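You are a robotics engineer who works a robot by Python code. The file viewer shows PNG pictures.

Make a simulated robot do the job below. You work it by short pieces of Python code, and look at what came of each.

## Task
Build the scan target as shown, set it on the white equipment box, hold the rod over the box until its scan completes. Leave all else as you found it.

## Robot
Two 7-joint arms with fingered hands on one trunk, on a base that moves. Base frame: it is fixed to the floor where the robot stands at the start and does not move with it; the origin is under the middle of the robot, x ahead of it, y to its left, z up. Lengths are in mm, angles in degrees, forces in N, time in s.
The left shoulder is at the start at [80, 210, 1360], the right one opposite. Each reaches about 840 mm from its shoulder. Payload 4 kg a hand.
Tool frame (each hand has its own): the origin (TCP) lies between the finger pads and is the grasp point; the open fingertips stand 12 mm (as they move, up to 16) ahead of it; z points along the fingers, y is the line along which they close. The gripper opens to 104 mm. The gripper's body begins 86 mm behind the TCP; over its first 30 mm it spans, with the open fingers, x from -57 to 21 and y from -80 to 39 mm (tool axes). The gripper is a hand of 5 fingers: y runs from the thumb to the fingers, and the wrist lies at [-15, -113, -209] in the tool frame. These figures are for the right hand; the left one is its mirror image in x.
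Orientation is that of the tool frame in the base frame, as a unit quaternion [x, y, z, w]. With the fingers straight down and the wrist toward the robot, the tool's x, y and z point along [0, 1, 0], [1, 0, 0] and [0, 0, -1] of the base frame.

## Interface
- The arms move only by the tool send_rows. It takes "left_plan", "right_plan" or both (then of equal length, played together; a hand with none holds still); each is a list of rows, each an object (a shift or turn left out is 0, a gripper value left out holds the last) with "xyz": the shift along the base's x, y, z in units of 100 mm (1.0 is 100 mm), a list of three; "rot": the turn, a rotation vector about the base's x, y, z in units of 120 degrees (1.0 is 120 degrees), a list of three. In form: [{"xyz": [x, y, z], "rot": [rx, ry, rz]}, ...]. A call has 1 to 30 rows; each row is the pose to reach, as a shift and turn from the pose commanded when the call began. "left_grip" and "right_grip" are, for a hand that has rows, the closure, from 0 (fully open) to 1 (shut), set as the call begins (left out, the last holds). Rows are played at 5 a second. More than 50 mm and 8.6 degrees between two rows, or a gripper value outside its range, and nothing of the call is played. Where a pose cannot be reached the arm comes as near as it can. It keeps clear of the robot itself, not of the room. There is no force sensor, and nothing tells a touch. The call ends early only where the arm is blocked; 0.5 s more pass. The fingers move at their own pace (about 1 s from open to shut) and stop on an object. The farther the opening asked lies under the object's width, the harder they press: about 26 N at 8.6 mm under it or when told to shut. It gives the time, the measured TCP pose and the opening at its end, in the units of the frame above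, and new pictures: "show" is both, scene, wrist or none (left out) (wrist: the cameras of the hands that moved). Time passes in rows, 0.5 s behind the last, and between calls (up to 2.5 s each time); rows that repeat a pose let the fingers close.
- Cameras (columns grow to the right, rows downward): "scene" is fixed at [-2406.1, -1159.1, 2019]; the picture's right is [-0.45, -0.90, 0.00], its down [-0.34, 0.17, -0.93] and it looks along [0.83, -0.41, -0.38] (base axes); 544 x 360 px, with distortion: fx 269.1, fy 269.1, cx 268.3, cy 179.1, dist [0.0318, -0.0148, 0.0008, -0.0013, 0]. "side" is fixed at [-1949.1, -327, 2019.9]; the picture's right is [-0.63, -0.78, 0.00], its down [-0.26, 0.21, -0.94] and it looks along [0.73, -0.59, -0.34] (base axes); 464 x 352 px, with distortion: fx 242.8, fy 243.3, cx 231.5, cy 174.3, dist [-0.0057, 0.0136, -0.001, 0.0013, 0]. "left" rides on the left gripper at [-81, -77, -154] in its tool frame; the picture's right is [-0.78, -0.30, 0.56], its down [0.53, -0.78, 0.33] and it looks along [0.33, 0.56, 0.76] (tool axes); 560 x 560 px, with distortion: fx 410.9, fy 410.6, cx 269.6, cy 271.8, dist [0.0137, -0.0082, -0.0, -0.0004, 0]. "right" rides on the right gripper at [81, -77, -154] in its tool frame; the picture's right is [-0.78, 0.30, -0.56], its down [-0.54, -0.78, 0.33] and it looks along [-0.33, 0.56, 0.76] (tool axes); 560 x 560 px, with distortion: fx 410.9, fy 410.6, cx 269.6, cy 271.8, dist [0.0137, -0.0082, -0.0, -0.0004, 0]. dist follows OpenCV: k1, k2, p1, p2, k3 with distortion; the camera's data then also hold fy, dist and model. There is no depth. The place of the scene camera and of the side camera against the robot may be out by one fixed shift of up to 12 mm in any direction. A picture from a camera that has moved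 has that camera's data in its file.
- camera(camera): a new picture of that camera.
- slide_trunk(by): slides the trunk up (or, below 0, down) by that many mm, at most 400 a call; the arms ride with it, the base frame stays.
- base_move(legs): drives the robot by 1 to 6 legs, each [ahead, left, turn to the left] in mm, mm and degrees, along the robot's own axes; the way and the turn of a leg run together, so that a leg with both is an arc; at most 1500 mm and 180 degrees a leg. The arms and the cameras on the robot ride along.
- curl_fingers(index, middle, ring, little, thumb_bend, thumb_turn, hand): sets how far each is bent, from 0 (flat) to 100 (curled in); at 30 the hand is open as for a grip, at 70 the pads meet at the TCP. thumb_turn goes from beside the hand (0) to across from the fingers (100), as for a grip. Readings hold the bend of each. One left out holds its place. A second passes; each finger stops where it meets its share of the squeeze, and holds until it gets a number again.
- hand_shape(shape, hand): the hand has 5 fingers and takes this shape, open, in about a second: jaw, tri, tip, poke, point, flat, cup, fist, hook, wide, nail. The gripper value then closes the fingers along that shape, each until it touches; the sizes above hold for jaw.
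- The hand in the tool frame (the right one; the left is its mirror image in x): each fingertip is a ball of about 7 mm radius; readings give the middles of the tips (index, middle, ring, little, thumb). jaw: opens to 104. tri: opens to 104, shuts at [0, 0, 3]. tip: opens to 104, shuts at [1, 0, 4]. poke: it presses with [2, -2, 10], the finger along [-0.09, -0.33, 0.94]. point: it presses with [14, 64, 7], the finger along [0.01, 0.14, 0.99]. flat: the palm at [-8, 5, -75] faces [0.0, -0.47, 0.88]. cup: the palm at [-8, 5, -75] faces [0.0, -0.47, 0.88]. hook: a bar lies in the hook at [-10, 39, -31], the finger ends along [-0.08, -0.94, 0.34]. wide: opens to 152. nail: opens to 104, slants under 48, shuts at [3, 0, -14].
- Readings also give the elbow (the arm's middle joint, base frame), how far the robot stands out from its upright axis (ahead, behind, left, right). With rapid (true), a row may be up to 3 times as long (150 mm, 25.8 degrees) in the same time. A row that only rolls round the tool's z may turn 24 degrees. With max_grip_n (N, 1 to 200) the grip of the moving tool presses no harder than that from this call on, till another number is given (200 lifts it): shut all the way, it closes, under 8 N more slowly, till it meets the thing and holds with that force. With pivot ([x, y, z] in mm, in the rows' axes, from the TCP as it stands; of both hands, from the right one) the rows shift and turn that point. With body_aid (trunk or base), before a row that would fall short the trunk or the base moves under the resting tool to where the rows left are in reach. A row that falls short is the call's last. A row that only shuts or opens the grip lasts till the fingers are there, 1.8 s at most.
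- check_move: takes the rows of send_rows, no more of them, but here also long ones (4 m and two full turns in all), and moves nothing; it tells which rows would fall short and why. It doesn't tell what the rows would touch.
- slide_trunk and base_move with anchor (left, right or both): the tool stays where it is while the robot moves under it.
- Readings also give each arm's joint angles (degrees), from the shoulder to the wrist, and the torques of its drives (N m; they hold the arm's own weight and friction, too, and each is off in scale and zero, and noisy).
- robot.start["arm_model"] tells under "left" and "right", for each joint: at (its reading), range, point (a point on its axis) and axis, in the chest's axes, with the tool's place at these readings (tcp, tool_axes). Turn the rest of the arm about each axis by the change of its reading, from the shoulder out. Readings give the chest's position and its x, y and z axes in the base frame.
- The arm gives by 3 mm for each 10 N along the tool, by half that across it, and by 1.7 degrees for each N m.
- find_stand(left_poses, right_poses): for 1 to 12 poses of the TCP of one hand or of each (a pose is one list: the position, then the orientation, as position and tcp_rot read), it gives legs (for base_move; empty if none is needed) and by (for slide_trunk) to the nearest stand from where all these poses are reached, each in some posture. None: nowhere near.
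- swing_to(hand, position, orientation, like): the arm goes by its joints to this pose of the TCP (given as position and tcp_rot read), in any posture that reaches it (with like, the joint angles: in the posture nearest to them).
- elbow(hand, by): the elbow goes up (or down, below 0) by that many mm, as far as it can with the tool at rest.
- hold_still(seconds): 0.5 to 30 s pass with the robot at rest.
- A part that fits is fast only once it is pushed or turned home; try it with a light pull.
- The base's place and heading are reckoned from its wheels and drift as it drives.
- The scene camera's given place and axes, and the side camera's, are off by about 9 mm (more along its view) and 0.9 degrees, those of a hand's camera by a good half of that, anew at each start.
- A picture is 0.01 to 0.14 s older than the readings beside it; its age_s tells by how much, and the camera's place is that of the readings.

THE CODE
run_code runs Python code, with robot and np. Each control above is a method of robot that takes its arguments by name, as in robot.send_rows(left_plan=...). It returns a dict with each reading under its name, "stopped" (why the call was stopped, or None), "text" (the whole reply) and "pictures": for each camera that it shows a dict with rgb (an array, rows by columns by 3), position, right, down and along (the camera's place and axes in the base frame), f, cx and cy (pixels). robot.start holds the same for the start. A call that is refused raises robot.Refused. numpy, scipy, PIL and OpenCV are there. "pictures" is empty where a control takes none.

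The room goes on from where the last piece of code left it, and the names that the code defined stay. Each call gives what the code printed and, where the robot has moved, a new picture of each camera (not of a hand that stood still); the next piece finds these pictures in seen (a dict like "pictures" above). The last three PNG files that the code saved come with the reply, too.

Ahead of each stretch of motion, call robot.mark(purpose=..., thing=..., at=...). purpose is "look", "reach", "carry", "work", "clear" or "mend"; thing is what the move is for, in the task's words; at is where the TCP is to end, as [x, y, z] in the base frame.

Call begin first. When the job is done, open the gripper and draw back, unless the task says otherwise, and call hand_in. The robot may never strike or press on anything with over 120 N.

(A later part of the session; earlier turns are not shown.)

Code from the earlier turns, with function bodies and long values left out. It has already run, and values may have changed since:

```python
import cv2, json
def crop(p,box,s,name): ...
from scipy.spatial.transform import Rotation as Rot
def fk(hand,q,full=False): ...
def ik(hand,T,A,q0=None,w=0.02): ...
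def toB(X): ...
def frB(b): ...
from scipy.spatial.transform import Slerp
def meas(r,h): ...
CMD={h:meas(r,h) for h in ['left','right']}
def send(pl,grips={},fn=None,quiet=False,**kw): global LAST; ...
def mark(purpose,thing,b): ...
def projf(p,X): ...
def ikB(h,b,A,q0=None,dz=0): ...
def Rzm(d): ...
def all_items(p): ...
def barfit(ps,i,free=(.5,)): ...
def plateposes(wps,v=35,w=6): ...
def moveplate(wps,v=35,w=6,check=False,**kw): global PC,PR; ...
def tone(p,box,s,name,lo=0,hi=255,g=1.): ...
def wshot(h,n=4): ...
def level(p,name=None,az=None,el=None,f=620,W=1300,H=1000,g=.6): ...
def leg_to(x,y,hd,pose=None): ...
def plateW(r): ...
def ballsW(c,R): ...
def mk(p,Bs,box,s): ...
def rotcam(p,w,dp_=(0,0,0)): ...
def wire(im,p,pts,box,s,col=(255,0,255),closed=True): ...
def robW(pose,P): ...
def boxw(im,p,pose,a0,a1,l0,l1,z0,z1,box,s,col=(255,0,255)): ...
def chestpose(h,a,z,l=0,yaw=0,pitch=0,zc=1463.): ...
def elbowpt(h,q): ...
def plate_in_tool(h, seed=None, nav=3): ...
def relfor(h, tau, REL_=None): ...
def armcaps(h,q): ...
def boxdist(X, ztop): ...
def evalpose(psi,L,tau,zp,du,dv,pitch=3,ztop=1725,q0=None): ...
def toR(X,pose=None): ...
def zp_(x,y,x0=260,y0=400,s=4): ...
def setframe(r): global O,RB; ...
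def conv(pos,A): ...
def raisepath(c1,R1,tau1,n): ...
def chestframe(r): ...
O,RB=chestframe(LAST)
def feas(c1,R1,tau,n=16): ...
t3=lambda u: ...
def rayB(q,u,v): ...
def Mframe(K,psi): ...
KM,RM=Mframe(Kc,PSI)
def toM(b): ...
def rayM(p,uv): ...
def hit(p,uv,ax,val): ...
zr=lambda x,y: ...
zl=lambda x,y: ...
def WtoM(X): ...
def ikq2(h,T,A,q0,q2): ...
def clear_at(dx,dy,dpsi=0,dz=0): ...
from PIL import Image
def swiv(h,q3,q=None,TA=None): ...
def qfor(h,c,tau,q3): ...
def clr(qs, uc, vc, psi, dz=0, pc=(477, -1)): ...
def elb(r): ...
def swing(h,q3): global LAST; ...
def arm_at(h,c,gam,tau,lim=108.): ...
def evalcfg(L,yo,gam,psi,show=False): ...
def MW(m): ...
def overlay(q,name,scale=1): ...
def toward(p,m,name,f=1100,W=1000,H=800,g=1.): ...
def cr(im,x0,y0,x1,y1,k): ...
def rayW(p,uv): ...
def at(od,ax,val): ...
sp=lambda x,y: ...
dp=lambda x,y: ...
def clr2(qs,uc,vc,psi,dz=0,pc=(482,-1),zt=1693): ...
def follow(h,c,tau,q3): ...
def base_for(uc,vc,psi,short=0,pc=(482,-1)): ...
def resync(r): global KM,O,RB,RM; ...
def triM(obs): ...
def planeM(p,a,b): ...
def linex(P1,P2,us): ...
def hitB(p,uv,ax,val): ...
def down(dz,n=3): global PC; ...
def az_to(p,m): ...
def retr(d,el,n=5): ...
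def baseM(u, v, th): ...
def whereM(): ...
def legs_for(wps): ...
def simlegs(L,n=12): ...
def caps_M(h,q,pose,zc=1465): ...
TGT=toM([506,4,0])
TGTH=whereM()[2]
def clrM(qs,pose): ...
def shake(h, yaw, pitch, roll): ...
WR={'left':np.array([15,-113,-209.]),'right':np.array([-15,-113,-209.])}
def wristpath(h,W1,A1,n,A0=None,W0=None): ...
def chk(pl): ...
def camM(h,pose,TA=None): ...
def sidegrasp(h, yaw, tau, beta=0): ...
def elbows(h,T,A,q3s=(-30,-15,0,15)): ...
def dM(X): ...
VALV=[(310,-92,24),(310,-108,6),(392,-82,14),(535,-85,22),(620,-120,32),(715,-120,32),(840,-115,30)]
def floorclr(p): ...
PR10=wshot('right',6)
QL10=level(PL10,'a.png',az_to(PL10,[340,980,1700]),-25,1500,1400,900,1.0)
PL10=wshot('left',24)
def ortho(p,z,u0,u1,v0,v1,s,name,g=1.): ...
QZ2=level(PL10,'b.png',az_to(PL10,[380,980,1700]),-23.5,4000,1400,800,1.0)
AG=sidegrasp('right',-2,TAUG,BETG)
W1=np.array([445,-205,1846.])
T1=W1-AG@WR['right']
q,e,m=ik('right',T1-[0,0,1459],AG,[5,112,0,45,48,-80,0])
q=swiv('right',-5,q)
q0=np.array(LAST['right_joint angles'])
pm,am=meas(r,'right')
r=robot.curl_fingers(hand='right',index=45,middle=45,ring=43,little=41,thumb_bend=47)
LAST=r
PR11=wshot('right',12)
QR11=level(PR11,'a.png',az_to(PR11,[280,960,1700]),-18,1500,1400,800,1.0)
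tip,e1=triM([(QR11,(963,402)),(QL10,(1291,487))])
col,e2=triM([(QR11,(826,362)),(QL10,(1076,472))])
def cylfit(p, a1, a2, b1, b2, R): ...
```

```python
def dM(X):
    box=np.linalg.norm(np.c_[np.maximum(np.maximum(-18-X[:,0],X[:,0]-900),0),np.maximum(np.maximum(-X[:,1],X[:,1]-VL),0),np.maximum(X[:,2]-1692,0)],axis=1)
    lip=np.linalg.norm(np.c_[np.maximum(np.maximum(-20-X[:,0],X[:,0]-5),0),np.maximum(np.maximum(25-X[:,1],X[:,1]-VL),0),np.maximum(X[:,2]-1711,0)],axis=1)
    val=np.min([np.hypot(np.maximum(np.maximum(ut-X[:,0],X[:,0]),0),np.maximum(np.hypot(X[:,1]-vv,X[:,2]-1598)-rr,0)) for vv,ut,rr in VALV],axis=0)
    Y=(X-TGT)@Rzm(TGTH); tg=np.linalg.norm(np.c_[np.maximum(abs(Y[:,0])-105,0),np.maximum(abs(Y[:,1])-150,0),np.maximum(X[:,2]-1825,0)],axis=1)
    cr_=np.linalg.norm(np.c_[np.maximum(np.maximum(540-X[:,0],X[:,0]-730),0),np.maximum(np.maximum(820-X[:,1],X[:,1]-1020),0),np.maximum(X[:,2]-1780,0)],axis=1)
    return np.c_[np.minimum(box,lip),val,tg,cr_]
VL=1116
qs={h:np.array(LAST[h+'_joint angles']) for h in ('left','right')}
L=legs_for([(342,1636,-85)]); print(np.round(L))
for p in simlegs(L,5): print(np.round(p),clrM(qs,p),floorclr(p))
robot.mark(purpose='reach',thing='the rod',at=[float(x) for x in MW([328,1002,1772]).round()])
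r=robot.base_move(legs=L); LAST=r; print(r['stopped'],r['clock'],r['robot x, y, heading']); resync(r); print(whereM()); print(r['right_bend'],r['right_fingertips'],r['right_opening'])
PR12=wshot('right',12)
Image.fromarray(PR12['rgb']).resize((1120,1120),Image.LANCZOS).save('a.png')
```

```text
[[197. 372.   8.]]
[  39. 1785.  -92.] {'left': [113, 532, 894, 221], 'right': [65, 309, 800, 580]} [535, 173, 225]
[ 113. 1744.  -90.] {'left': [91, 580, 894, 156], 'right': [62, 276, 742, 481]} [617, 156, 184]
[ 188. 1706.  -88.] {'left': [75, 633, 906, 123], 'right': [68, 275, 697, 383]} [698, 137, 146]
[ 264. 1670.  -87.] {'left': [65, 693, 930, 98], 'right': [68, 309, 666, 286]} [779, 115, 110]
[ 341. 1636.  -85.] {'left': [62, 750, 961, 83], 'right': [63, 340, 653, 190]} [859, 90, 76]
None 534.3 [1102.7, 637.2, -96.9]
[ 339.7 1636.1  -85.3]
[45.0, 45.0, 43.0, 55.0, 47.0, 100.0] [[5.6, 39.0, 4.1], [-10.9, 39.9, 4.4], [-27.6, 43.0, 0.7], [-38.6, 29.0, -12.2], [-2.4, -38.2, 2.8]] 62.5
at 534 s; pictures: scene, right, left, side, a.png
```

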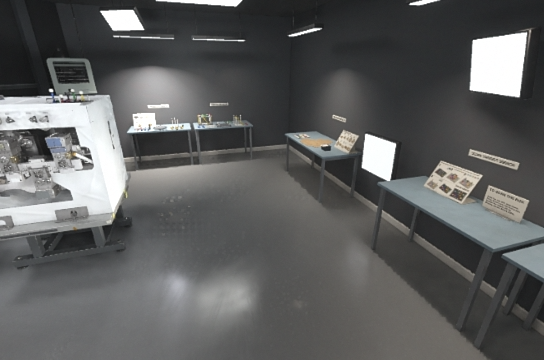

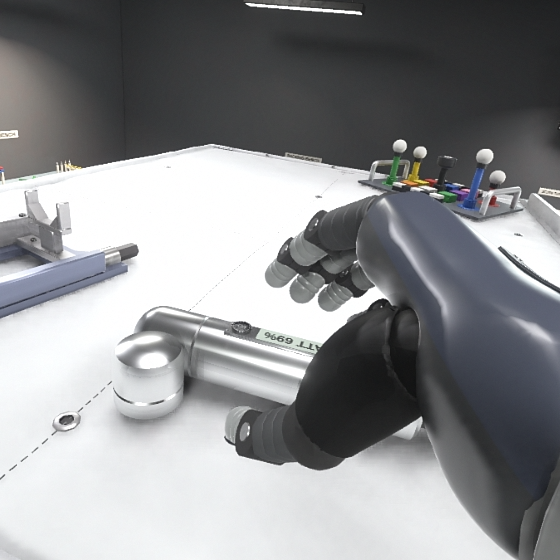

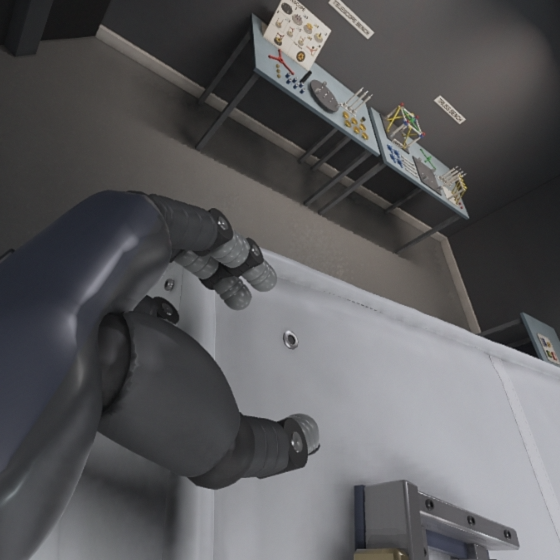

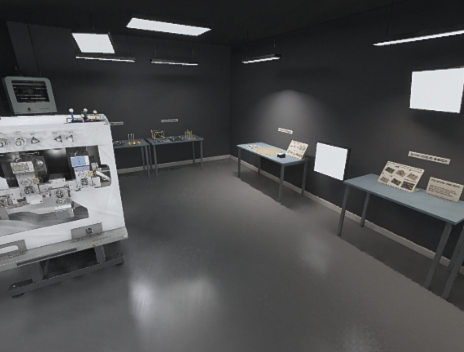

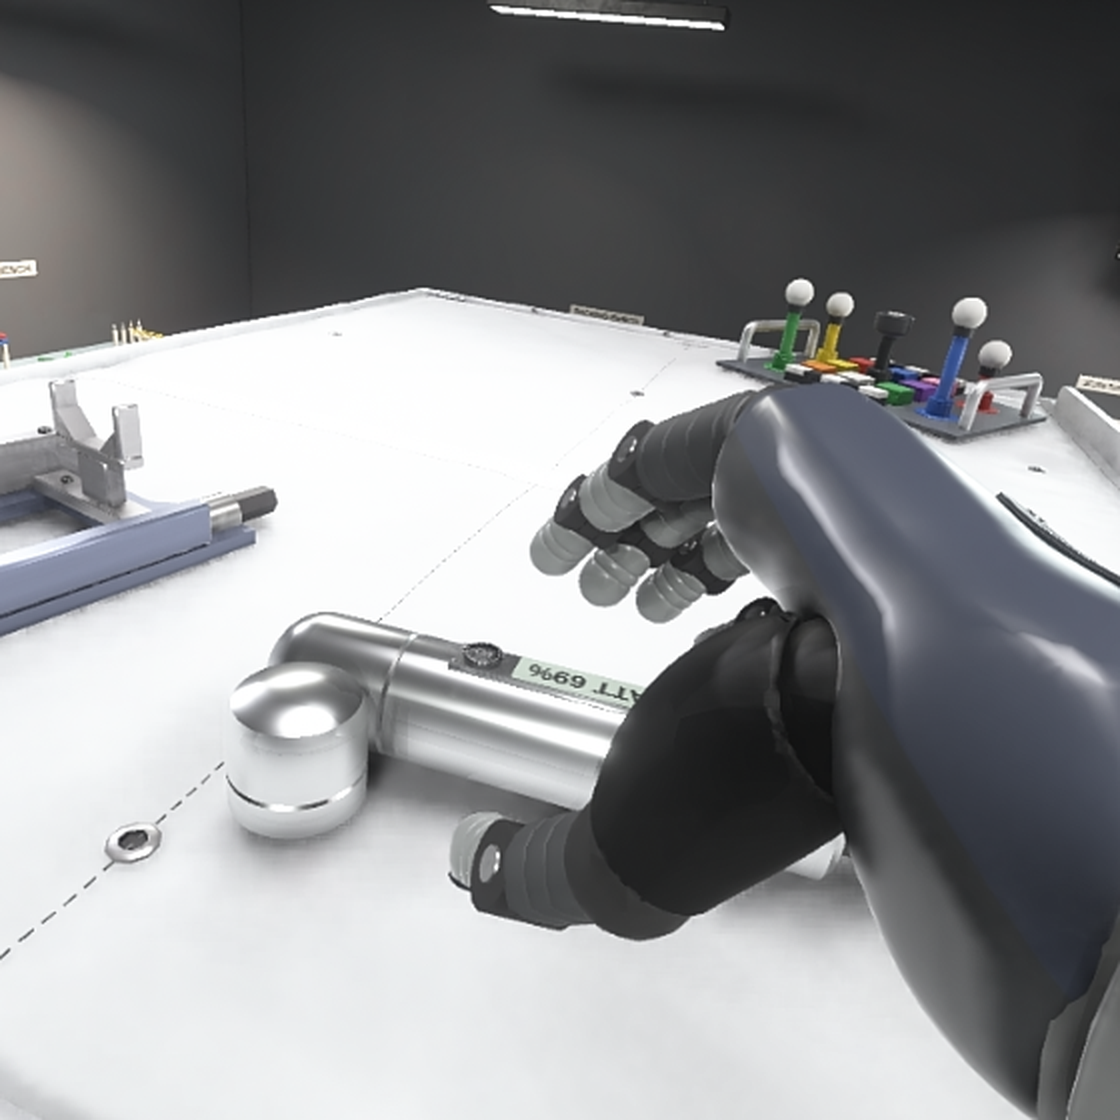

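```python
QZ3=level(PR12,'a.png',az_to(PR12,[370,950,1700]),-31,1700,1400,900,1.6)
print(toM(toB(PR12['position'])).round(1), toM(meas(LAST,'right')[0]).round(1))
```

```text
[ 283.9 1162.4 1886.2] [ 322.4 1004.4 1775. ]
at 534 s; pictures: a.png
```

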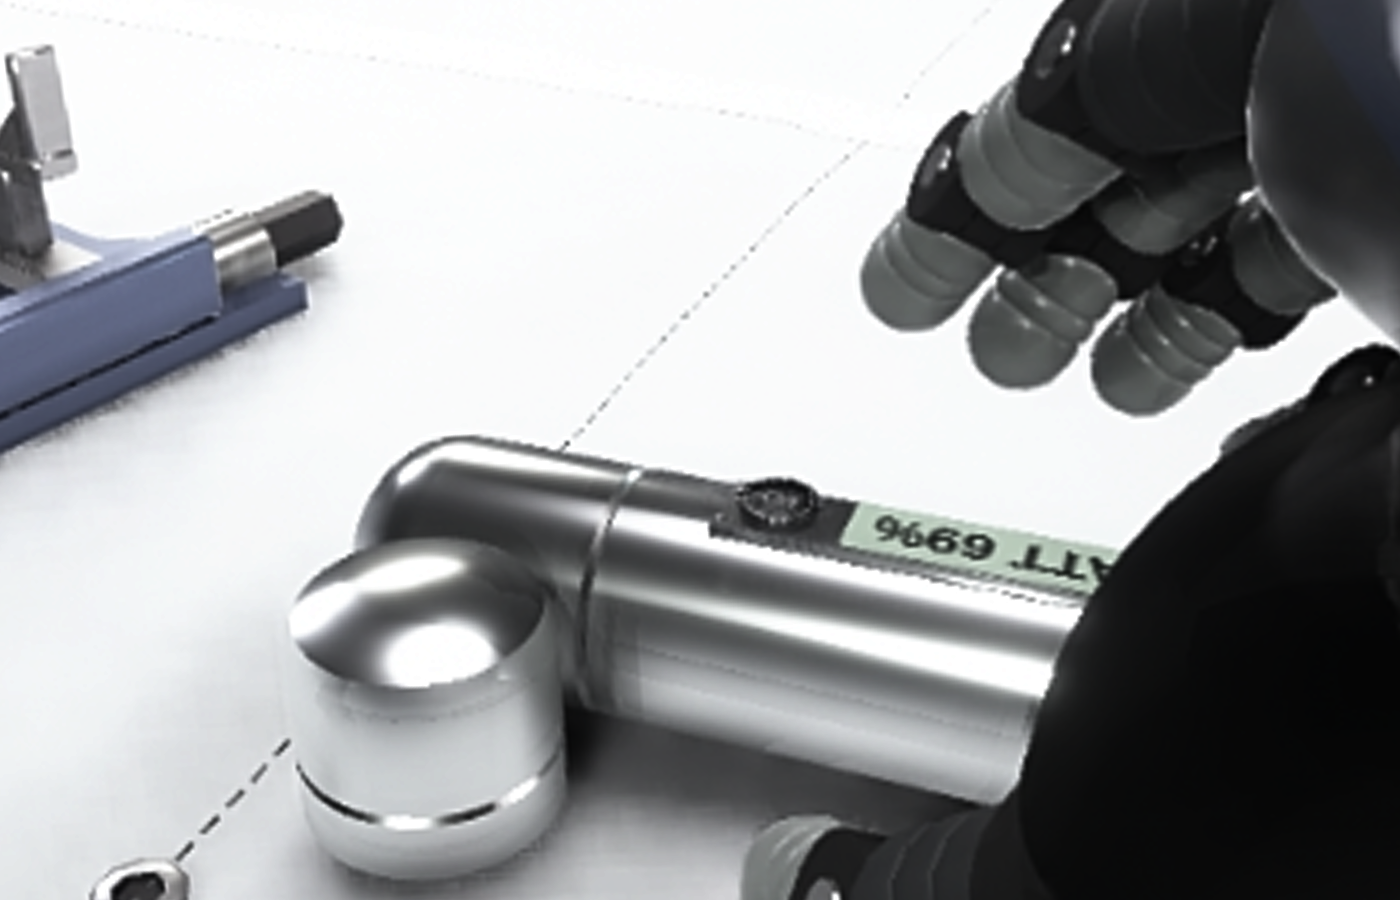

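```python
QZ2b=level(PL10,None,az_to(PL10,[380,980,1700]),-23.5,4000,1400,800,1.0)
for R in (21,21.5,22,22.5):
    P,ax=cylfit(QZ3,(490,438),(720,483),(600,712),(990,805),R); P2,ax2=cylfit(QZ2,(500,234),(860,276),(690,611),(1390,700),R)
    print(R,[(P+ax*(u-P[0])/ax[0]).round(1).tolist() for u in (340,400)],[(P2+ax2*(u-P2[0])/ax2[0]).round(1).tolist() for u in (340,400)])
print('button',triM([(QZ3,(777,497)),(QZ2,(942,275))]),[at(rayM(QZ3,(777,497)),2,z).tolist() for z in (1738,1741)],[at(rayM(QZ2,(942,275)),2,z).tolist() for z in (1738,1741)])
print('grommet',triM([(PR12,(66.5,421)),(QL10,(338,583))]),at(rayM(PR12,(66.5,421)),2,1687),at(rayM(QL10,(338,583)),2,1687))
print('head rim',[at(rayM(QZ3,uv),2,1730).tolist() for uv in ((291,620),(550,602),(420,686))],'foot',[at(rayM(QZ3,(430,879)),2,z).tolist() for z in (1688,1692)])
print('disp',[at(rayM(QZ3,uv),2,1736).tolist() for uv in ((853,502),(841,543),(1085,594))])
r=robot.camera(camera='right'); print([k for k in r if k!='text'])
```

```text
21 [[340.0, 945.6, 1715.6], [400.0, 949.0, 1716.6]] [[340.0, 949.6, 1717.4], [400.0, 961.1, 1721.3]]
21.5 [[340.0, 940.4, 1711.5], [400.0, 943.7, 1712.5]] [[340.0, 939.2, 1712.6], [400.0, 950.6, 1716.4]]
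22 [[340.0, 935.1, 1707.4], [400.0, 938.5, 1708.4]] [[340.0, 928.7, 1707.7], [400.0, 940.2, 1711.6]]
22.5 [[340.0, 929.9, 1703.3], [400.0, 933.3, 1704.3]] [[340.0, 918.3, 1702.9], [400.0, 929.7, 1706.7]]
button (array([ 361.1,  942.8, 1738.1]), [np.float64(1.6), np.float64(1.6)]) [[359.0, 943.0, 1738.0], [358.0, 947.0, 1741.0]] [[363.0, 942.0, 1738.0], [361.0, 949.0, 1741.0]]
grommet (array([ 443. , 1013.6, 1685. ]), [np.float64(1.9), np.float64(1.9)]) [ 439. 1016. 1687.] [ 444. 1015. 1687.]
head rim [[421.0, 992.0, 1730.0], [386.0, 973.0, 1730.0], [394.0, 998.0, 1730.0]] foot [[398.0, 996.0, 1688.0], [396.0, 999.0, 1692.0]]
disp [[348.0, 937.0, 1736.0], [347.0, 949.0, 1736.0], [308.0, 948.0, 1736.0]]
['stopped', 'taken', 'pictures']
at 534 s; pictures: none, as the robot has not moved
```

```python
def MB(m): return KM+RM@np.array(m,float)
ROD0=dict(p=np.array([337,941.3,1712.3]),ang=4.2)
TAUG,BETG=30,38
thB=whereM()[2]; yawG=ROD0['ang']-90-thB; AG=sidegrasp('right',yawG,TAUG,BETG); A00=sidegrasp('right',yawG,TAUG,0); nh=-A00[:,2]; yh=A00[:,1]; ah=A00[:,0]
TG=MB(ROD0['p'])+7*nh+5*yh; print(yawG,TG,TG+AG@WR['right'],CMD['right'][0])
p0,A0=CMD['right']; mid=TG+nh*42; end=TG+nh*17
def bez(P,n):
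    wv=np.ones(n); wv[0]=wv[-1]=.5; us=np.cumsum(wv)/wv.sum(); return us,[(1-u)**2*P[0]+2*u*(1-u)*P[1]+u*u*P[2] for u in us]
us,ps=bez([p0,TG+nh*48,end],6); sl=Slerp([0,1],Rot.from_matrix([A0,AG])); P=[(p,sl([min(1,u*1.5)]).as_matrix()[0]) for u,p in zip(us,ps)]
print(chk({'right':P+[(TG,AG)]}))
qf=swiv('right',-8,ik('right',TG-[0,0,1465],AG,LAST['right_joint angles'])[0]); print(qf.round(),[np.round(dM(X).min(0)[0]-r_) for X,r_ in caps_M('right',qf,whereM())])
```

```text
-0.5 [ 693.04  -59.69 1720.86] [ 516.23 -198.65 1798.99] [ 626.72  -70.77 1770.94]
every row is in reach
[  2. 108.  -8.  39.  37. -73.  20.] [np.float64(87.0), np.float64(3.0), np.float64(38.0), np.float64(107.0), np.float64(13.0), np.float64(27.0), np.float64(17.0)]
at 534 s; pictures: scene, side
```

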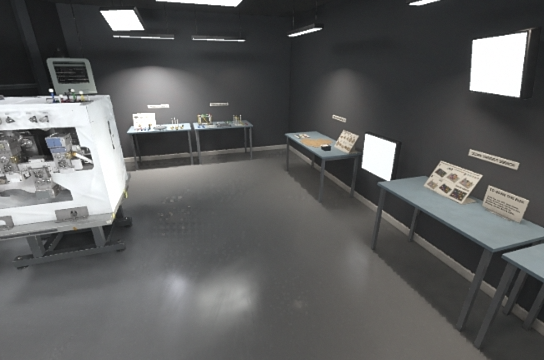

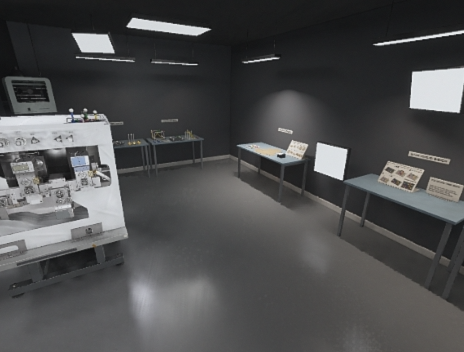

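```python
print(triM([(PL10,(317,471)),(PR10,(223.5,328.5))]),triM([(PL10,(258,183)),(PR10,(188,277))]))
# left forearm silhouette in PR10 (taken at the last stand)
qL=np.array([20.1,111.1,-13.7,68.0,-8.4,-112.5,102.9]); T,A,Pj=fk('left',qL,True)
Tl,Al=PL10['T'],PL10['A']; Rw=Al@A.T; W=lambda X:(np.array(X)-T)@Rw.T+Tl
d=W(Pj[5])-W(Pj[3]); Lf=np.linalg.norm(d); d/=Lf
mid=W(Pj[5])-d*100; dd=mid-PR10['position']
q=level(PR10,None,np.degrees(np.arctan2(dd[1],dd[0])),-3,1500,900,1000,.8); im=q['rgb'].copy()
side=np.cross(d,dd); side/=np.linalg.norm(side)
for s in range(0,301,20):
    for o_,c_ in ((0,(255,0,0)),(30,(0,255,0)),(-30,(0,255,0)),(40,(255,255,0)),(-40,(255,255,0))):
        u,v=projf(q,W(Pj[5])-d*s+side*o_)[0]; cv2.circle(im,(int(u),int(v)),2,c_,-1)
Image.fromarray(im).save('a.png'); print(Lf)
```

```text
(array([ 238.3, 1103.4, 1648.1]), [np.float64(0.3), np.float64(0.3)]) (array([ 541.8, 1098.3, 1647. ]), [np.float64(0.5), np.float64(0.5)])
300.6068023719471
at 534 s; pictures: a.png
```

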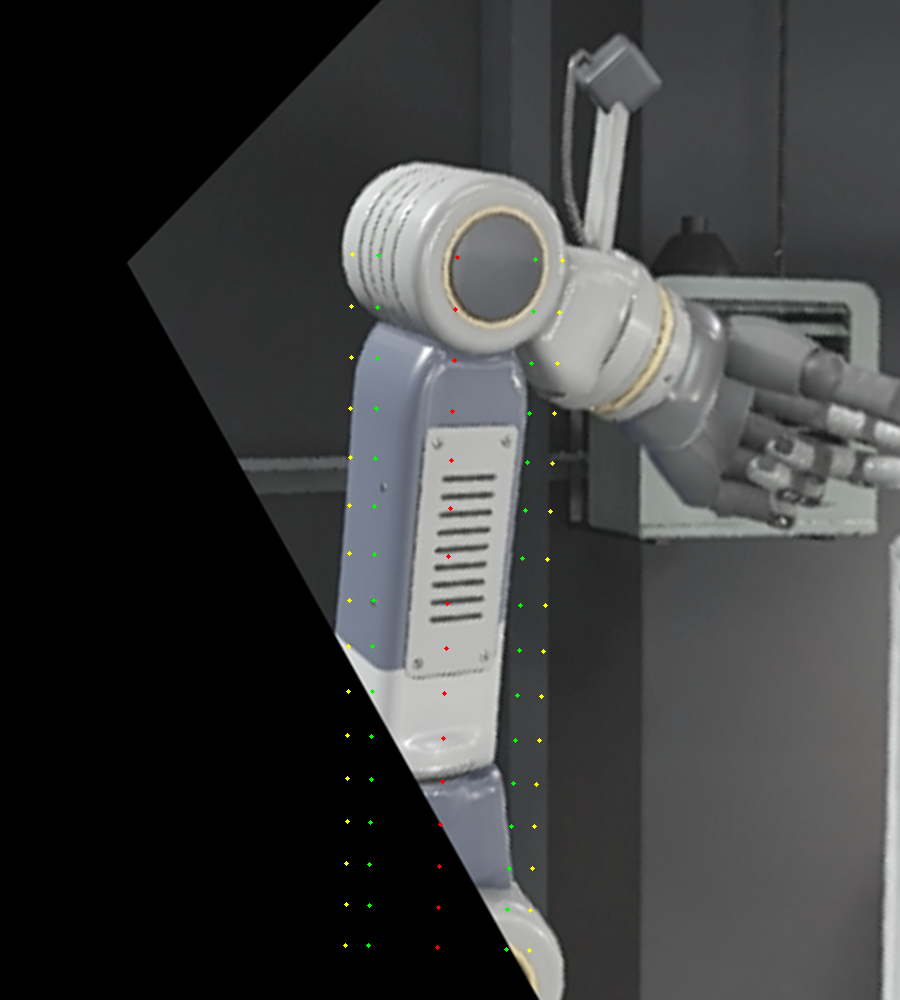

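```python
VL=1109
mark('reach','the rod',TG)
r=send({'right':P}); elb(r); print(r['right_bend'],r['right_fingertips'])
PR13=wshot('right',8)
def relrod(r,C=None):
    pm,am=meas(r,'right'); C=MB(ROD0['p']) if C is None else C; A_=np.array([ah,yh,nh])
    print('TCP along/y/normal',(A_@(pm-C)).round(1))
    for n_,t in zip(('index','middle','ring','little','thumb'),r['right_fingertips']):
        X=pm+am@t; d=A_@(X-C); print(' ',n_,d.round(1),'gap',round(np.hypot(d[1],d[2])-21.4-7,1),'over top',round(X[2]-7-1691,1))
relrod(r)
QZ4=level(PR13,'a.png',az_to(PR13,[370,950,1700]),-30,1300,1400,900,1.3)
```

```text
right at [ 684.1  -59.  1739.4] err [-0.4  0.6  3.8] rot err [-0.33  0.22 -0.11] open 62.5
left [20.1, 111.0, -13.7, 67.9, -8.4, -112.4, 102.9] [ 340.  310. 1560.]
right [1.5, 110.9, -8.2, 37.8, 36.5, -74.4, 21.4] [ 363. -223. 1559.]
[45.0, 45.0, 43.0, 41.0, 46.0, 100.0] [[5.8, 40.4, 3.5], [-10.9, 39.9, 4.4], [-27.6, 43.0, 0.7], [-43.5, 47.6, -14.1], [-2.4, -38.2, 2.8]]
TCP along/y/normal [ 0.6  6.5 27.5]
  index [ 7.4 46.9 28.1] gap 26.3 over top 62.1
  middle [-5.3 46.4 17.2] gap 21.1 over top 52.4
  ring [-20.8  49.5   9.9] gap 22.1 over top 47.7
  little [-42.4  54.1  11.9] gap 27.0 over top 51.7
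  thumb [  0.4 -31.7  24. ] gap 11.3 over top 19.2
at 537 s; pictures: scene, right, side, a.png
```

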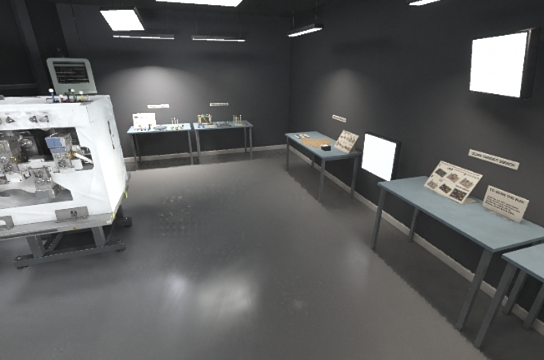

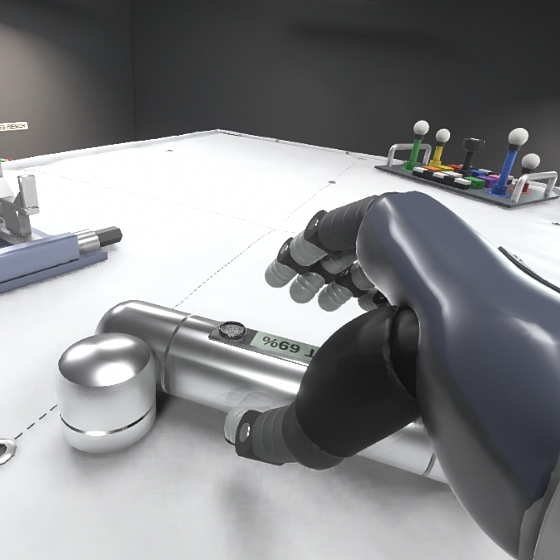

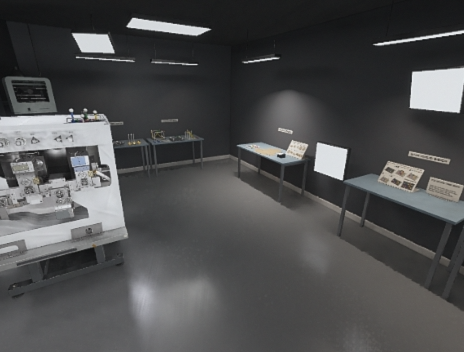

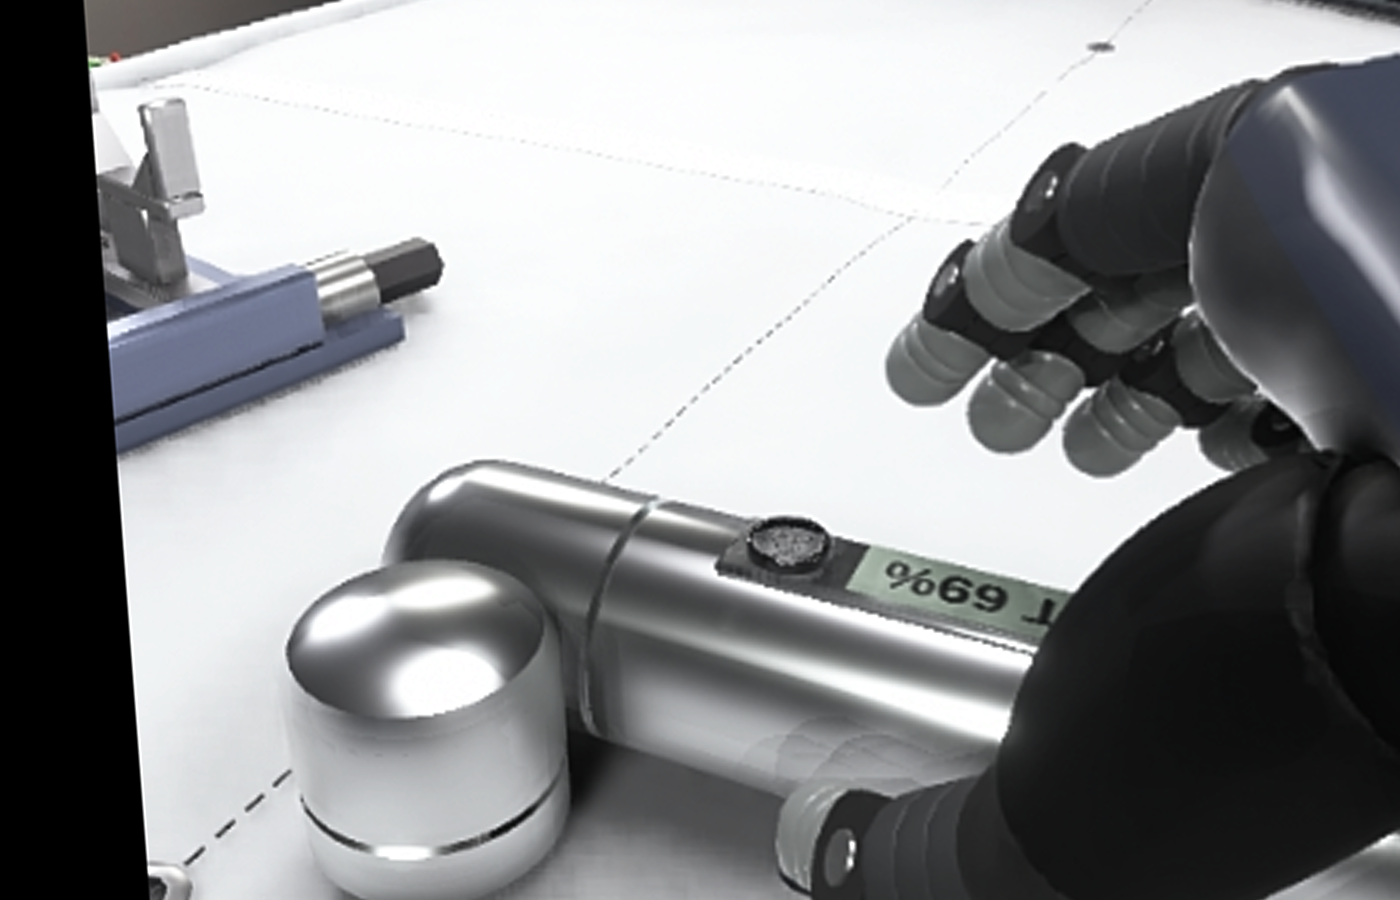

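```python
for R in (21,21.4,21.8):
    P_,ax=cylfit(QZ4,(520,464),(740,516),(600,738),(785,798),R); P2,ax2=cylfit(QZ3,(490,438),(720,483),(600,712),(990,805),R); print(R,[(P_+ax*(u-P_[0])/ax[0]).round(1).tolist() for u in (340,380)],[(P2+ax2*(u-P2[0])/ax2[0]).round(1).tolist() for u in (340,380)])
print(triM([(QZ4,(790,540)),(QZ3,(777,497))]),triM([(QZ4,(866,546)),(QZ3,(853,502))]))
ROD_PICS=dict(PR12=PR12,PR13=PR13,TG=frB(TG),where=whereM())
pm,am=meas(LAST,'right'); err=pm-CMD['right'][0]; tgt=TG-err-0.5*yh; p0=CMD['right'][0]
r=send({'right':[(p0+(tgt-p0)*u,AG) for u in (.3,.7,1.)]}); relrod(r); print(r['right_joint torques'])
PR14=wshot('right',6)
```

```text
21 [[340.0, 947.5, 1720.0], [380.0, 948.2, 1719.0]] [[340.0, 945.6, 1715.6], [380.0, 947.8, 1716.2]]
21.4 [[340.0, 944.5, 1717.5], [380.0, 945.2, 1716.4]] [[340.0, 941.4, 1712.3], [380.0, 943.7, 1713.0]]
21.8 [[340.0, 941.6, 1714.9], [380.0, 942.2, 1713.9]] [[340.0, 937.2, 1709.0], [380.0, 939.5, 1709.7]]
(array([ 369.8,  912.6, 1717.5]), [np.float64(0.1), np.float64(0.1)]) (array([ 359.8,  897. , 1709.7]), [np.float64(0.0), np.float64(0.0)])
right at [ 691.3  -59.6 1722.6] err [-1.8  0.7  5.8] rot err [-0.31  0.12 -0.15] open 62.0
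TCP along/y/normal [0.  4.3 9.4]
  index [ 6.8 44.7 10.1] gap 17.4 over top 45.4
  middle [-5.9 44.2 -0.8] gap 15.8 over top 35.7
  ring [-21.4  47.3  -8.1] gap 19.6 over top 30.9
  little [-43.   51.9  -6.1] gap 23.9 over top 35.0
  thumb [  1.8 -32.9   6.8] gap 5.2 over top 3.8
[-1.43, 14.69, 0.99, 3.67, 0.16, 1.37, -0.19]
at 538 s; pictures: scene, right, side
```

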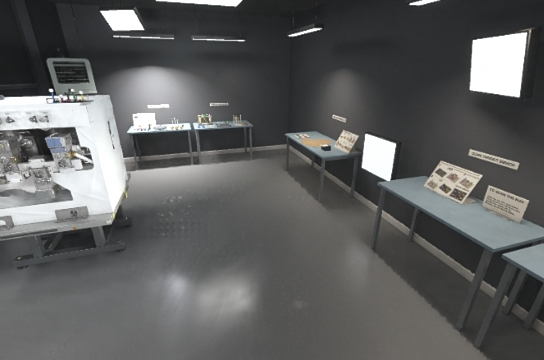

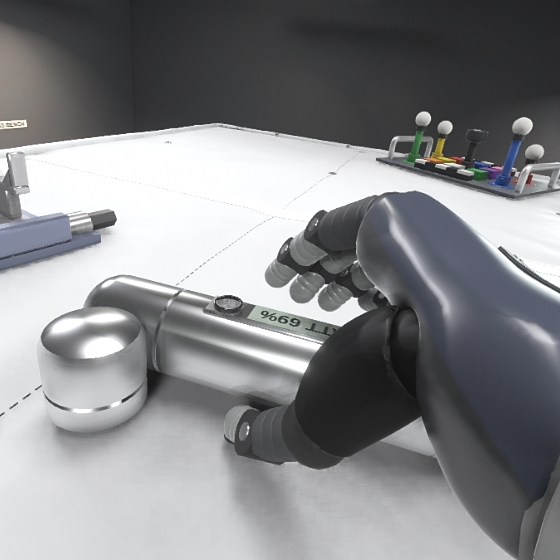

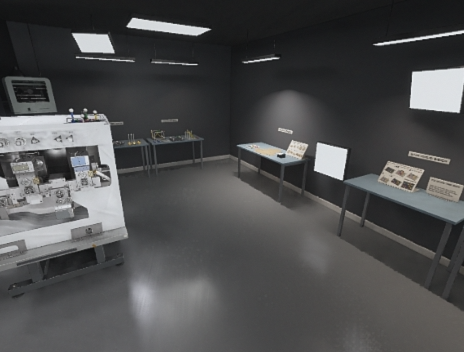

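```python
r=robot.curl_fingers(hand='right',index=70,middle=70,thumb_bend=70); LAST=r; print(r['clock'],r['right_bend'],r['right_fingertips'],r['right_opening'],r['right_joint torques']); relrod(r)
PR15=wshot('right',6)
Image.fromarray(np.hstack([PR14['rgb'][180:520,20:480],PR15['rgb'][180:520,20:480]])).resize((1840,680),Image.LANCZOS).save('a.png')
```

```text
539.1 [57.0, 56.0, 43.0, 41.0, 56.0, 100.0] [[7.5, 20.0, 7.4], [-11.5, 22.7, 7.9], [-27.6, 43.0, 0.7], [-43.5, 47.6, -14.1], [-0.3, -29.8, 3.5]] 35.9 [-1.61, 11.97, 0.85, 3.54, 0.21, -0.11, -0.2]
TCP along/y/normal [-0.1  4.7  9.9]
  index [10.2 24.8  8.7] gap -2.1 over top 34.2
  middle [-4.5 27.5 -3.3] gap -0.7 over top 25.2
  ring [-21.7  47.7  -7.3] gap 19.9 over top 31.8
  little [-43.4  52.2  -5.3] gap 24.1 over top 35.8
  thumb [  1.9 -25.    6.7] gap -2.5 over top 7.6
at 539 s; pictures: scene, right, side, a.png
```

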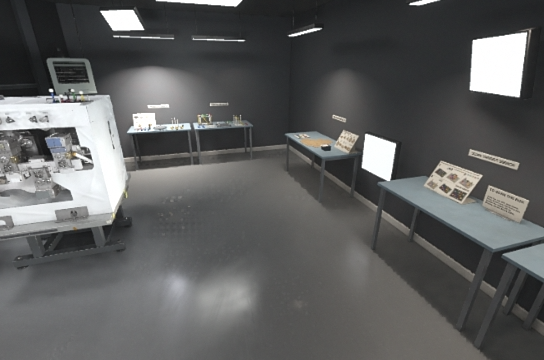

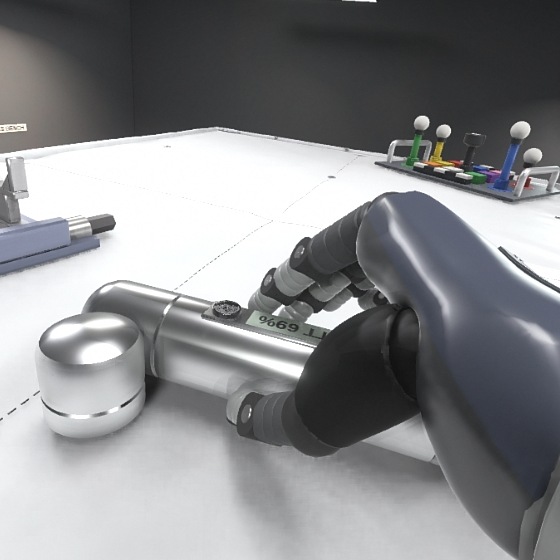

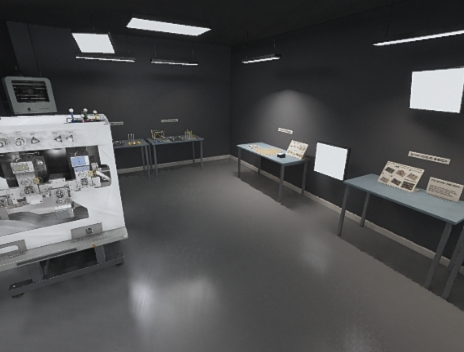

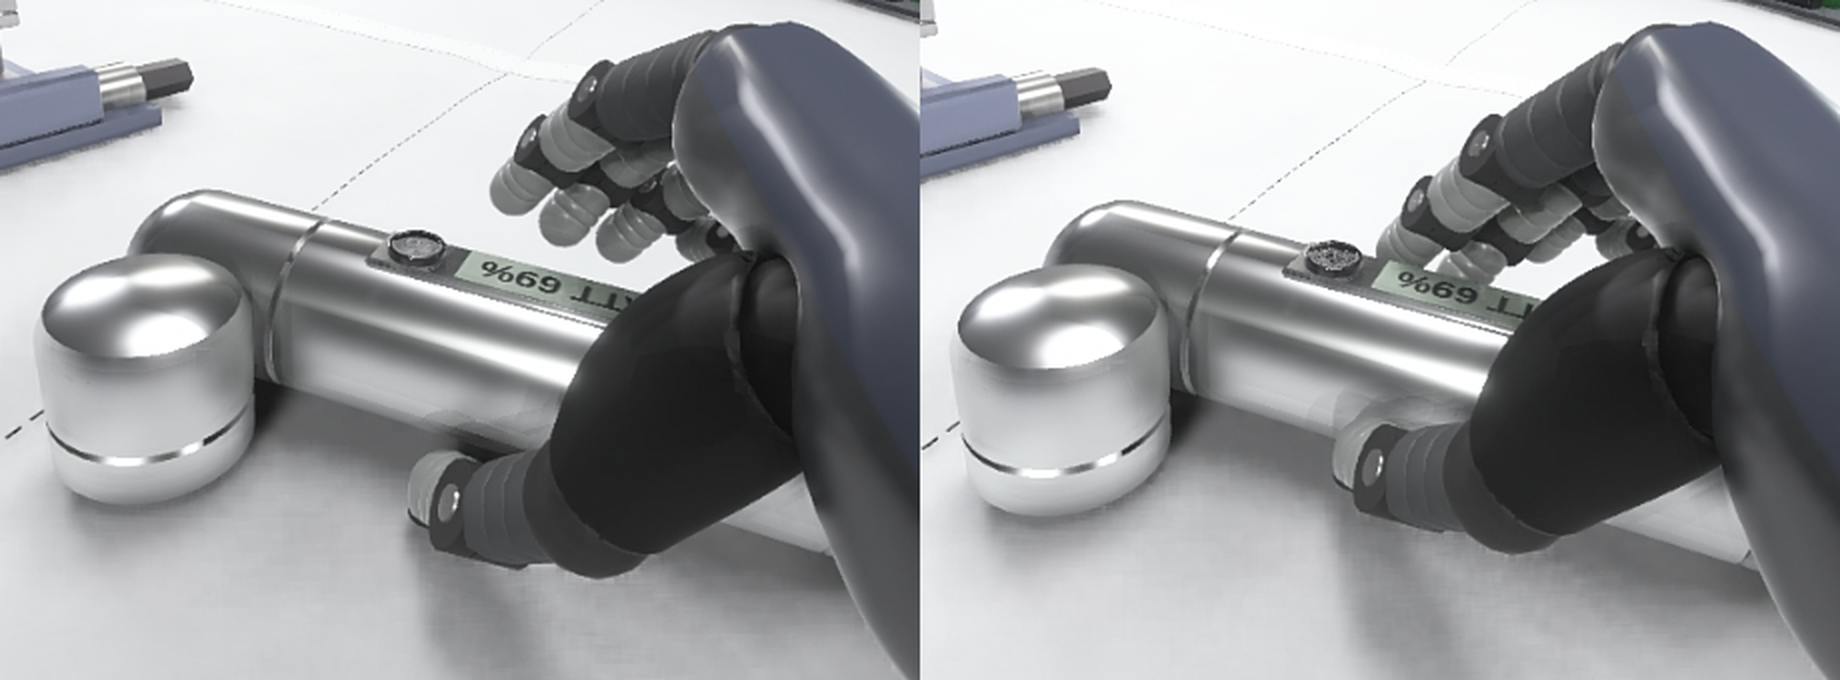

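```python
GRASP=dict(cmd=(CMD['right'][0].copy(),CMD['right'][1].copy()),meas=meas(LAST,'right'),where=whereM(),KM=KM.copy(),RM=RM.copy())
p0=CMD['right'][0]
robot.mark(purpose='carry',thing='the rod, to hold it over the box beside the target',at=[float(x) for x in MW([120,430,1830]).round()])
r=send({'right':[(p0+[-x,0,z],AG) for x,z in ((0,4),(0,10),(1,17),(3,24),(4,28))]}); print(r['right_bend'],r['right_fingertips'],r['right_opening'],r['right_joint torques'])
PR16=wshot('right',6)
Image.fromarray(np.hstack([PR15['rgb'][180:520,20:480],PR16['rgb'][180:520,20:480]])).resize((1840,680),Image.LANCZOS).save('a.png')
```

```text
right at [ 688.4  -59.7 1749.4] err [-0.6  0.6  4.6] rot err [-0.02  0.05 -0.22] open 17.1
[65.0, 65.0, 43.0, 41.0, 60.0, 100.0] [[7.3, 11.2, 4.9], [-11.4, 12.1, 4.8], [-27.6, 43.0, 0.7], [-43.5, 47.6, -14.1], [1.3, -19.1, 2.7]] 17.1 [-1.04, 14.61, 1.23, 3.87, 0.15, 1.28, -0.16]
at 540 s; pictures: scene, right, side, a.png
```

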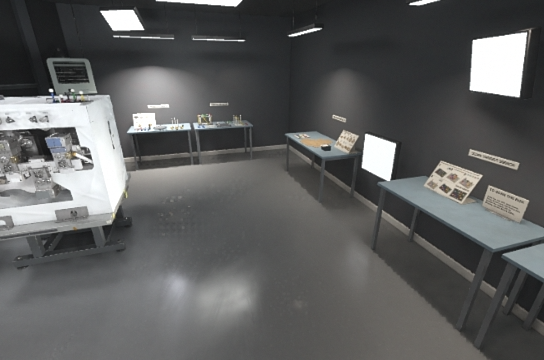

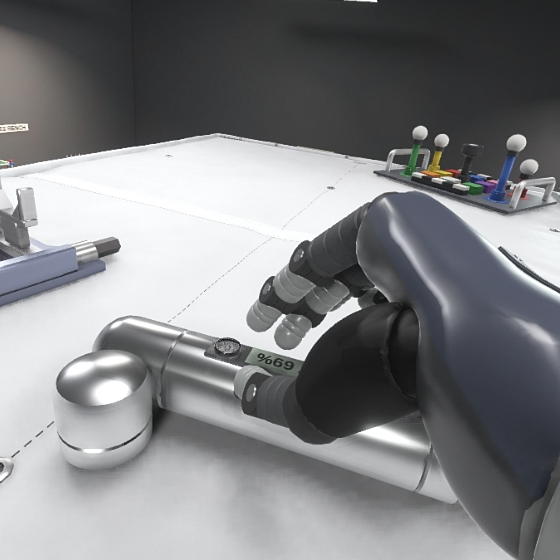

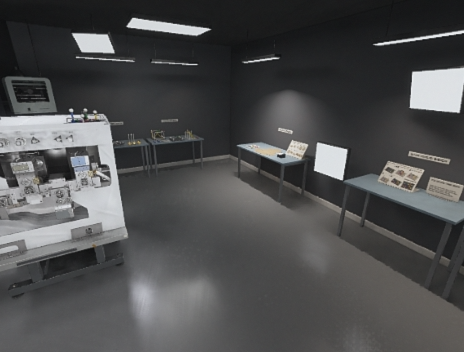

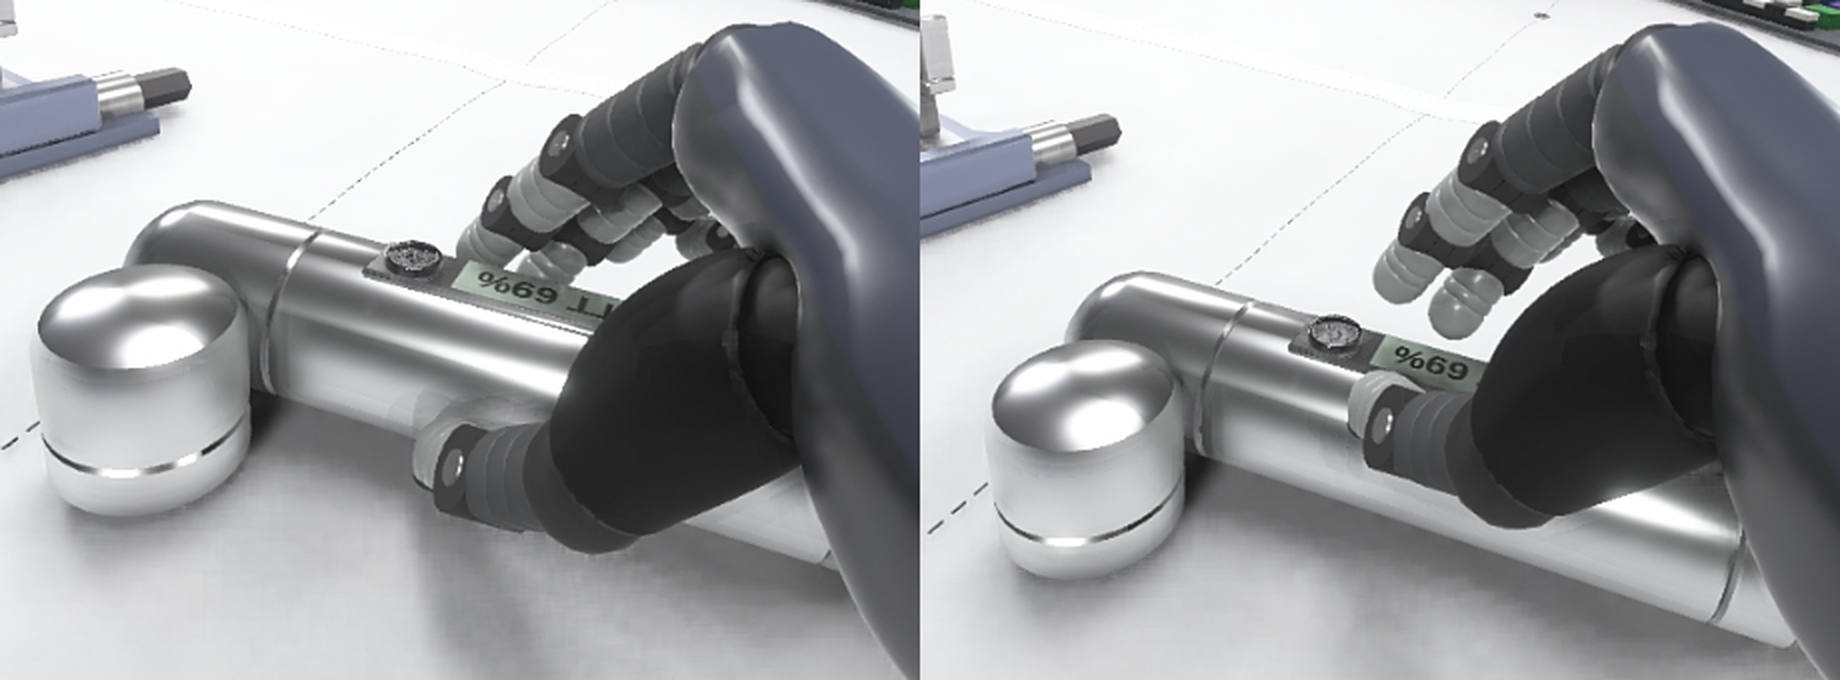

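```python
def bpos(p,uv,z): return np.round(rayM(p,uv)[0]+rayM(p,uv)[1]*(z-rayM(p,uv)[0][2])/rayM(p,uv)[1][2],1)
c2=lambda x,y,k:((x-920*k)/2+20-.25,y/2+180-.25)
for z in (1734,1737,1740):
    print(z,'button',bpos(QZ3,(777,497),z),bpos(QZ4,(790,540),z),bpos(PR14,(228.5,302),z),bpos(PR15,c2(412,255,0),z),bpos(PR16,c2(1334,331,1),z))
for z in (1690,):
    print('head foot',bpos(QZ3,(430,879),z),bpos(PR14,(87,431),z),bpos(PR15,c2(122,515,0),z),bpos(PR16,c2(1083,577,1),z))
for R in (20.5,21,21.4):
    P_,ax=cylfit(PR16,c2(1160,273,1),c2(1300,315,1),c2(1205,456,1),c2(1780,645,1),R); print(R,[(P_+ax*(u-P_[0])/ax[0]).round(1).tolist() for u in (280,340,400)])
```

```text
1734 button [ 361.5  936.9 1734. ] [ 360.6  935.4 1734. ] [ 361.5  937.1 1734. ] [ 361.   938.6 1734. ] [ 361.8  936.7 1734. ]
1737 button [ 360.   941.3 1737. ] [ 358.9  939.5 1737. ] [ 359.5  941.8 1737. ] [ 359.   943.2 1737. ] [ 360.3  940.4 1737. ]
1740 button [ 358.4  945.8 1740. ] [ 357.2  943.7 1740. ] [ 357.5  946.6 1740. ] [ 357.   947.9 1740. ] [ 358.7  944.2 1740. ]
head foot [ 396.7  997.6 1690. ] [ 396.7  997.1 1690. ] [ 397.4  998.5 1690. ] [ 395.5  995.5 1690. ]
20.5 [[280.0, 935.7, 1710.2], [340.0, 943.3, 1715.3], [400.0, 950.9, 1720.3]]
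21 [[280.0, 931.7, 1706.5], [340.0, 939.3, 1711.5], [400.0, 946.9, 1716.6]]
21.4 [[280.0, 928.5, 1703.5], [340.0, 936.1, 1708.6], [400.0, 943.7, 1713.6]]
at 540 s; pictures: none, as the robot has not moved
```

```python
ROD0=dict(p=np.array([337,939.8,1709.5]),ang=4.2)
def relrod(r,C=None,R=21):
    pm,am=meas(r,'right'); C=MB(ROD0['p']) if C is None else C; A_=np.array([ah,yh,nh])
    print('TCP along/y/normal',(A_@(pm-C)).round(1),'open',r['right_opening'],'torques',r['right_joint torques'])
    for n_,t in zip(('index','middle','ring','little','thumb'),r['right_fingertips']):
        X=pm+am@t; d=A_@(X-C); print(' ',n_,d.round(1),'gap',round(np.hypot(d[1],d[2])-R-7,1),'angle',round(np.degrees(np.arctan2(d[2],d[1]))+TAUG),'over top',round(X[2]-7-1688.5,1))
TAUG=25; A0=CMD['right'][1]; AG=sidegrasp('right',yawG,TAUG,BETG); A00=sidegrasp('right',yawG,TAUG,0); nh=-A00[:,2]; yh=A00[:,1]; ah=A00[:,0]
TG=MB(ROD0['p'])+4.5*nh+1.5*yh; tgt=TG-np.array([-1.2,.6,4.8]); p0=CMD['right'][0]; sl=Slerp([0,1],Rot.from_matrix([A0,AG]))
P=[(p0+(tgt+nh*26-p0)*u,sl([u]).as_matrix()[0]) for u in (.3,.7,1)]+[(tgt+nh*d,AG) for d in (19,11,4,0)]
print(p0,[p.round() for p,a in P],chk({'right':P}))
mark('mend','the rod: grip it again, deeper',TG)
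r=robot.hand_shape(shape='jaw',hand='right'); LAST=r; print(r['right_opening'],r['right_bend'])
r=send({'right':P},{'right':1-54/104},fn=200); relrod(r); elb(r)
PR17=wshot('right',6)
```

```text
[ 689.02  -60.31 1744.8 ] [array([ 687.,  -60., 1741.]), array([ 685.,  -60., 1737.]), array([ 683.,  -60., 1733.]), array([ 686.,  -60., 1727.]), array([ 690.,  -60., 1719.]), array([ 693.,  -60., 1713.]), array([ 694.,  -60., 1709.])] every row is in reach
96.7 [33.0, 32.0, 31.0, 33.0, 35.0, 98.0]
right at [ 692.7  -60.9 1714.3] err [-1.6 -0.5  4.9] rot err [-0.3   0.06 -0.22] open 52.3
TCP along/y/normal [-1.1  1.1  4.8] open 52.3 torques [-1.53, 13.15, 0.84, 3.11, 0.11, 0.75, -0.23]
  index [ 6.2 34.9  5.3] gap 7.3 angle 34 over top 33.5
  middle [-7.5 35.1 -5.4] gap 7.5 angle 16 over top 23.9
  ring [-22.3  36.3 -12. ] gap 10.2 angle 7 over top 18.5
  little [-43.2  37.  -11.2] gap 10.6 angle 8 over top 19.5
  thumb [  1.3 -32.4   3.3] gap 4.5 angle 199 over top 3.3
left [20.1, 111.0, -13.7, 68.0, -8.4, -112.4, 102.9] [ 340.  310. 1560.]
right [1.2, 110.6, -7.7, 34.5, 36.1, -76.0, 21.7] [ 362. -223. 1555.]
at 543 s; pictures: scene, right, side
```

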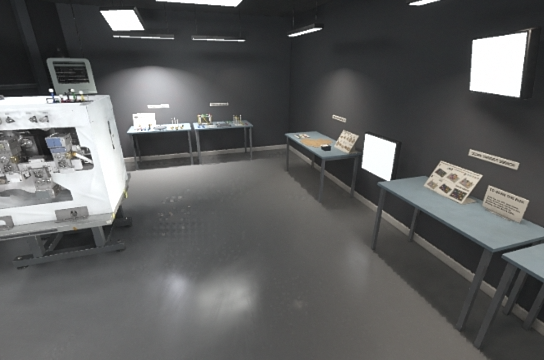

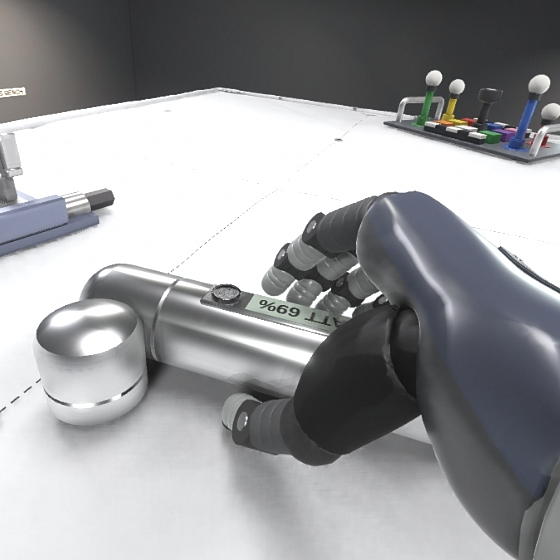

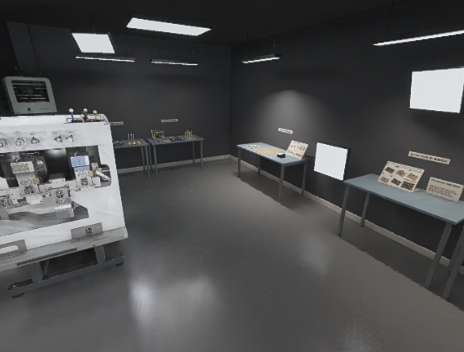

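```python
r=send({'right':[CMD['right']]},{'right':1.0},fn=200); relrod(r); print(r['clock'],r['right_bend'])
PR18=wshot('right',6)
Image.fromarray(np.hstack([PR17['rgb'][180:520,20:480],PR18['rgb'][180:520,20:480]])).resize((1840,680),Image.LANCZOS).save('a.png')
```

```text
right at [ 695.   -59.4 1714.2] err [0.6 1.  4.8] rot err [-0.33  0.13 -0.08] open 35.9
TCP along/y/normal [0.4 3.1 3.7] open 35.9 torques [-0.93, 15.24, 1.5, 4.66, 0.27, 1.58, -0.17]
  index [ 7.6 29.1  4.9] gap 1.5 angle 35 over top 30.7
  middle [-6.1 29.7 -5.8] gap 2.3 angle 14 over top 21.3
  ring [-21.6  25.5 -13.9] gap 1.0 angle -4 over top 12.2
  little [-41.1  26.9 -11.7] gap 1.4 angle 1 over top 14.8
  thumb [  2.9 -22.3   2.2] gap -5.6 angle 199 over top 6.6
544.7 [55.0, 55.0, 59.0, 59.0, 56.0, 100.0]
at 545 s; pictures: scene, right, side, a.png
```

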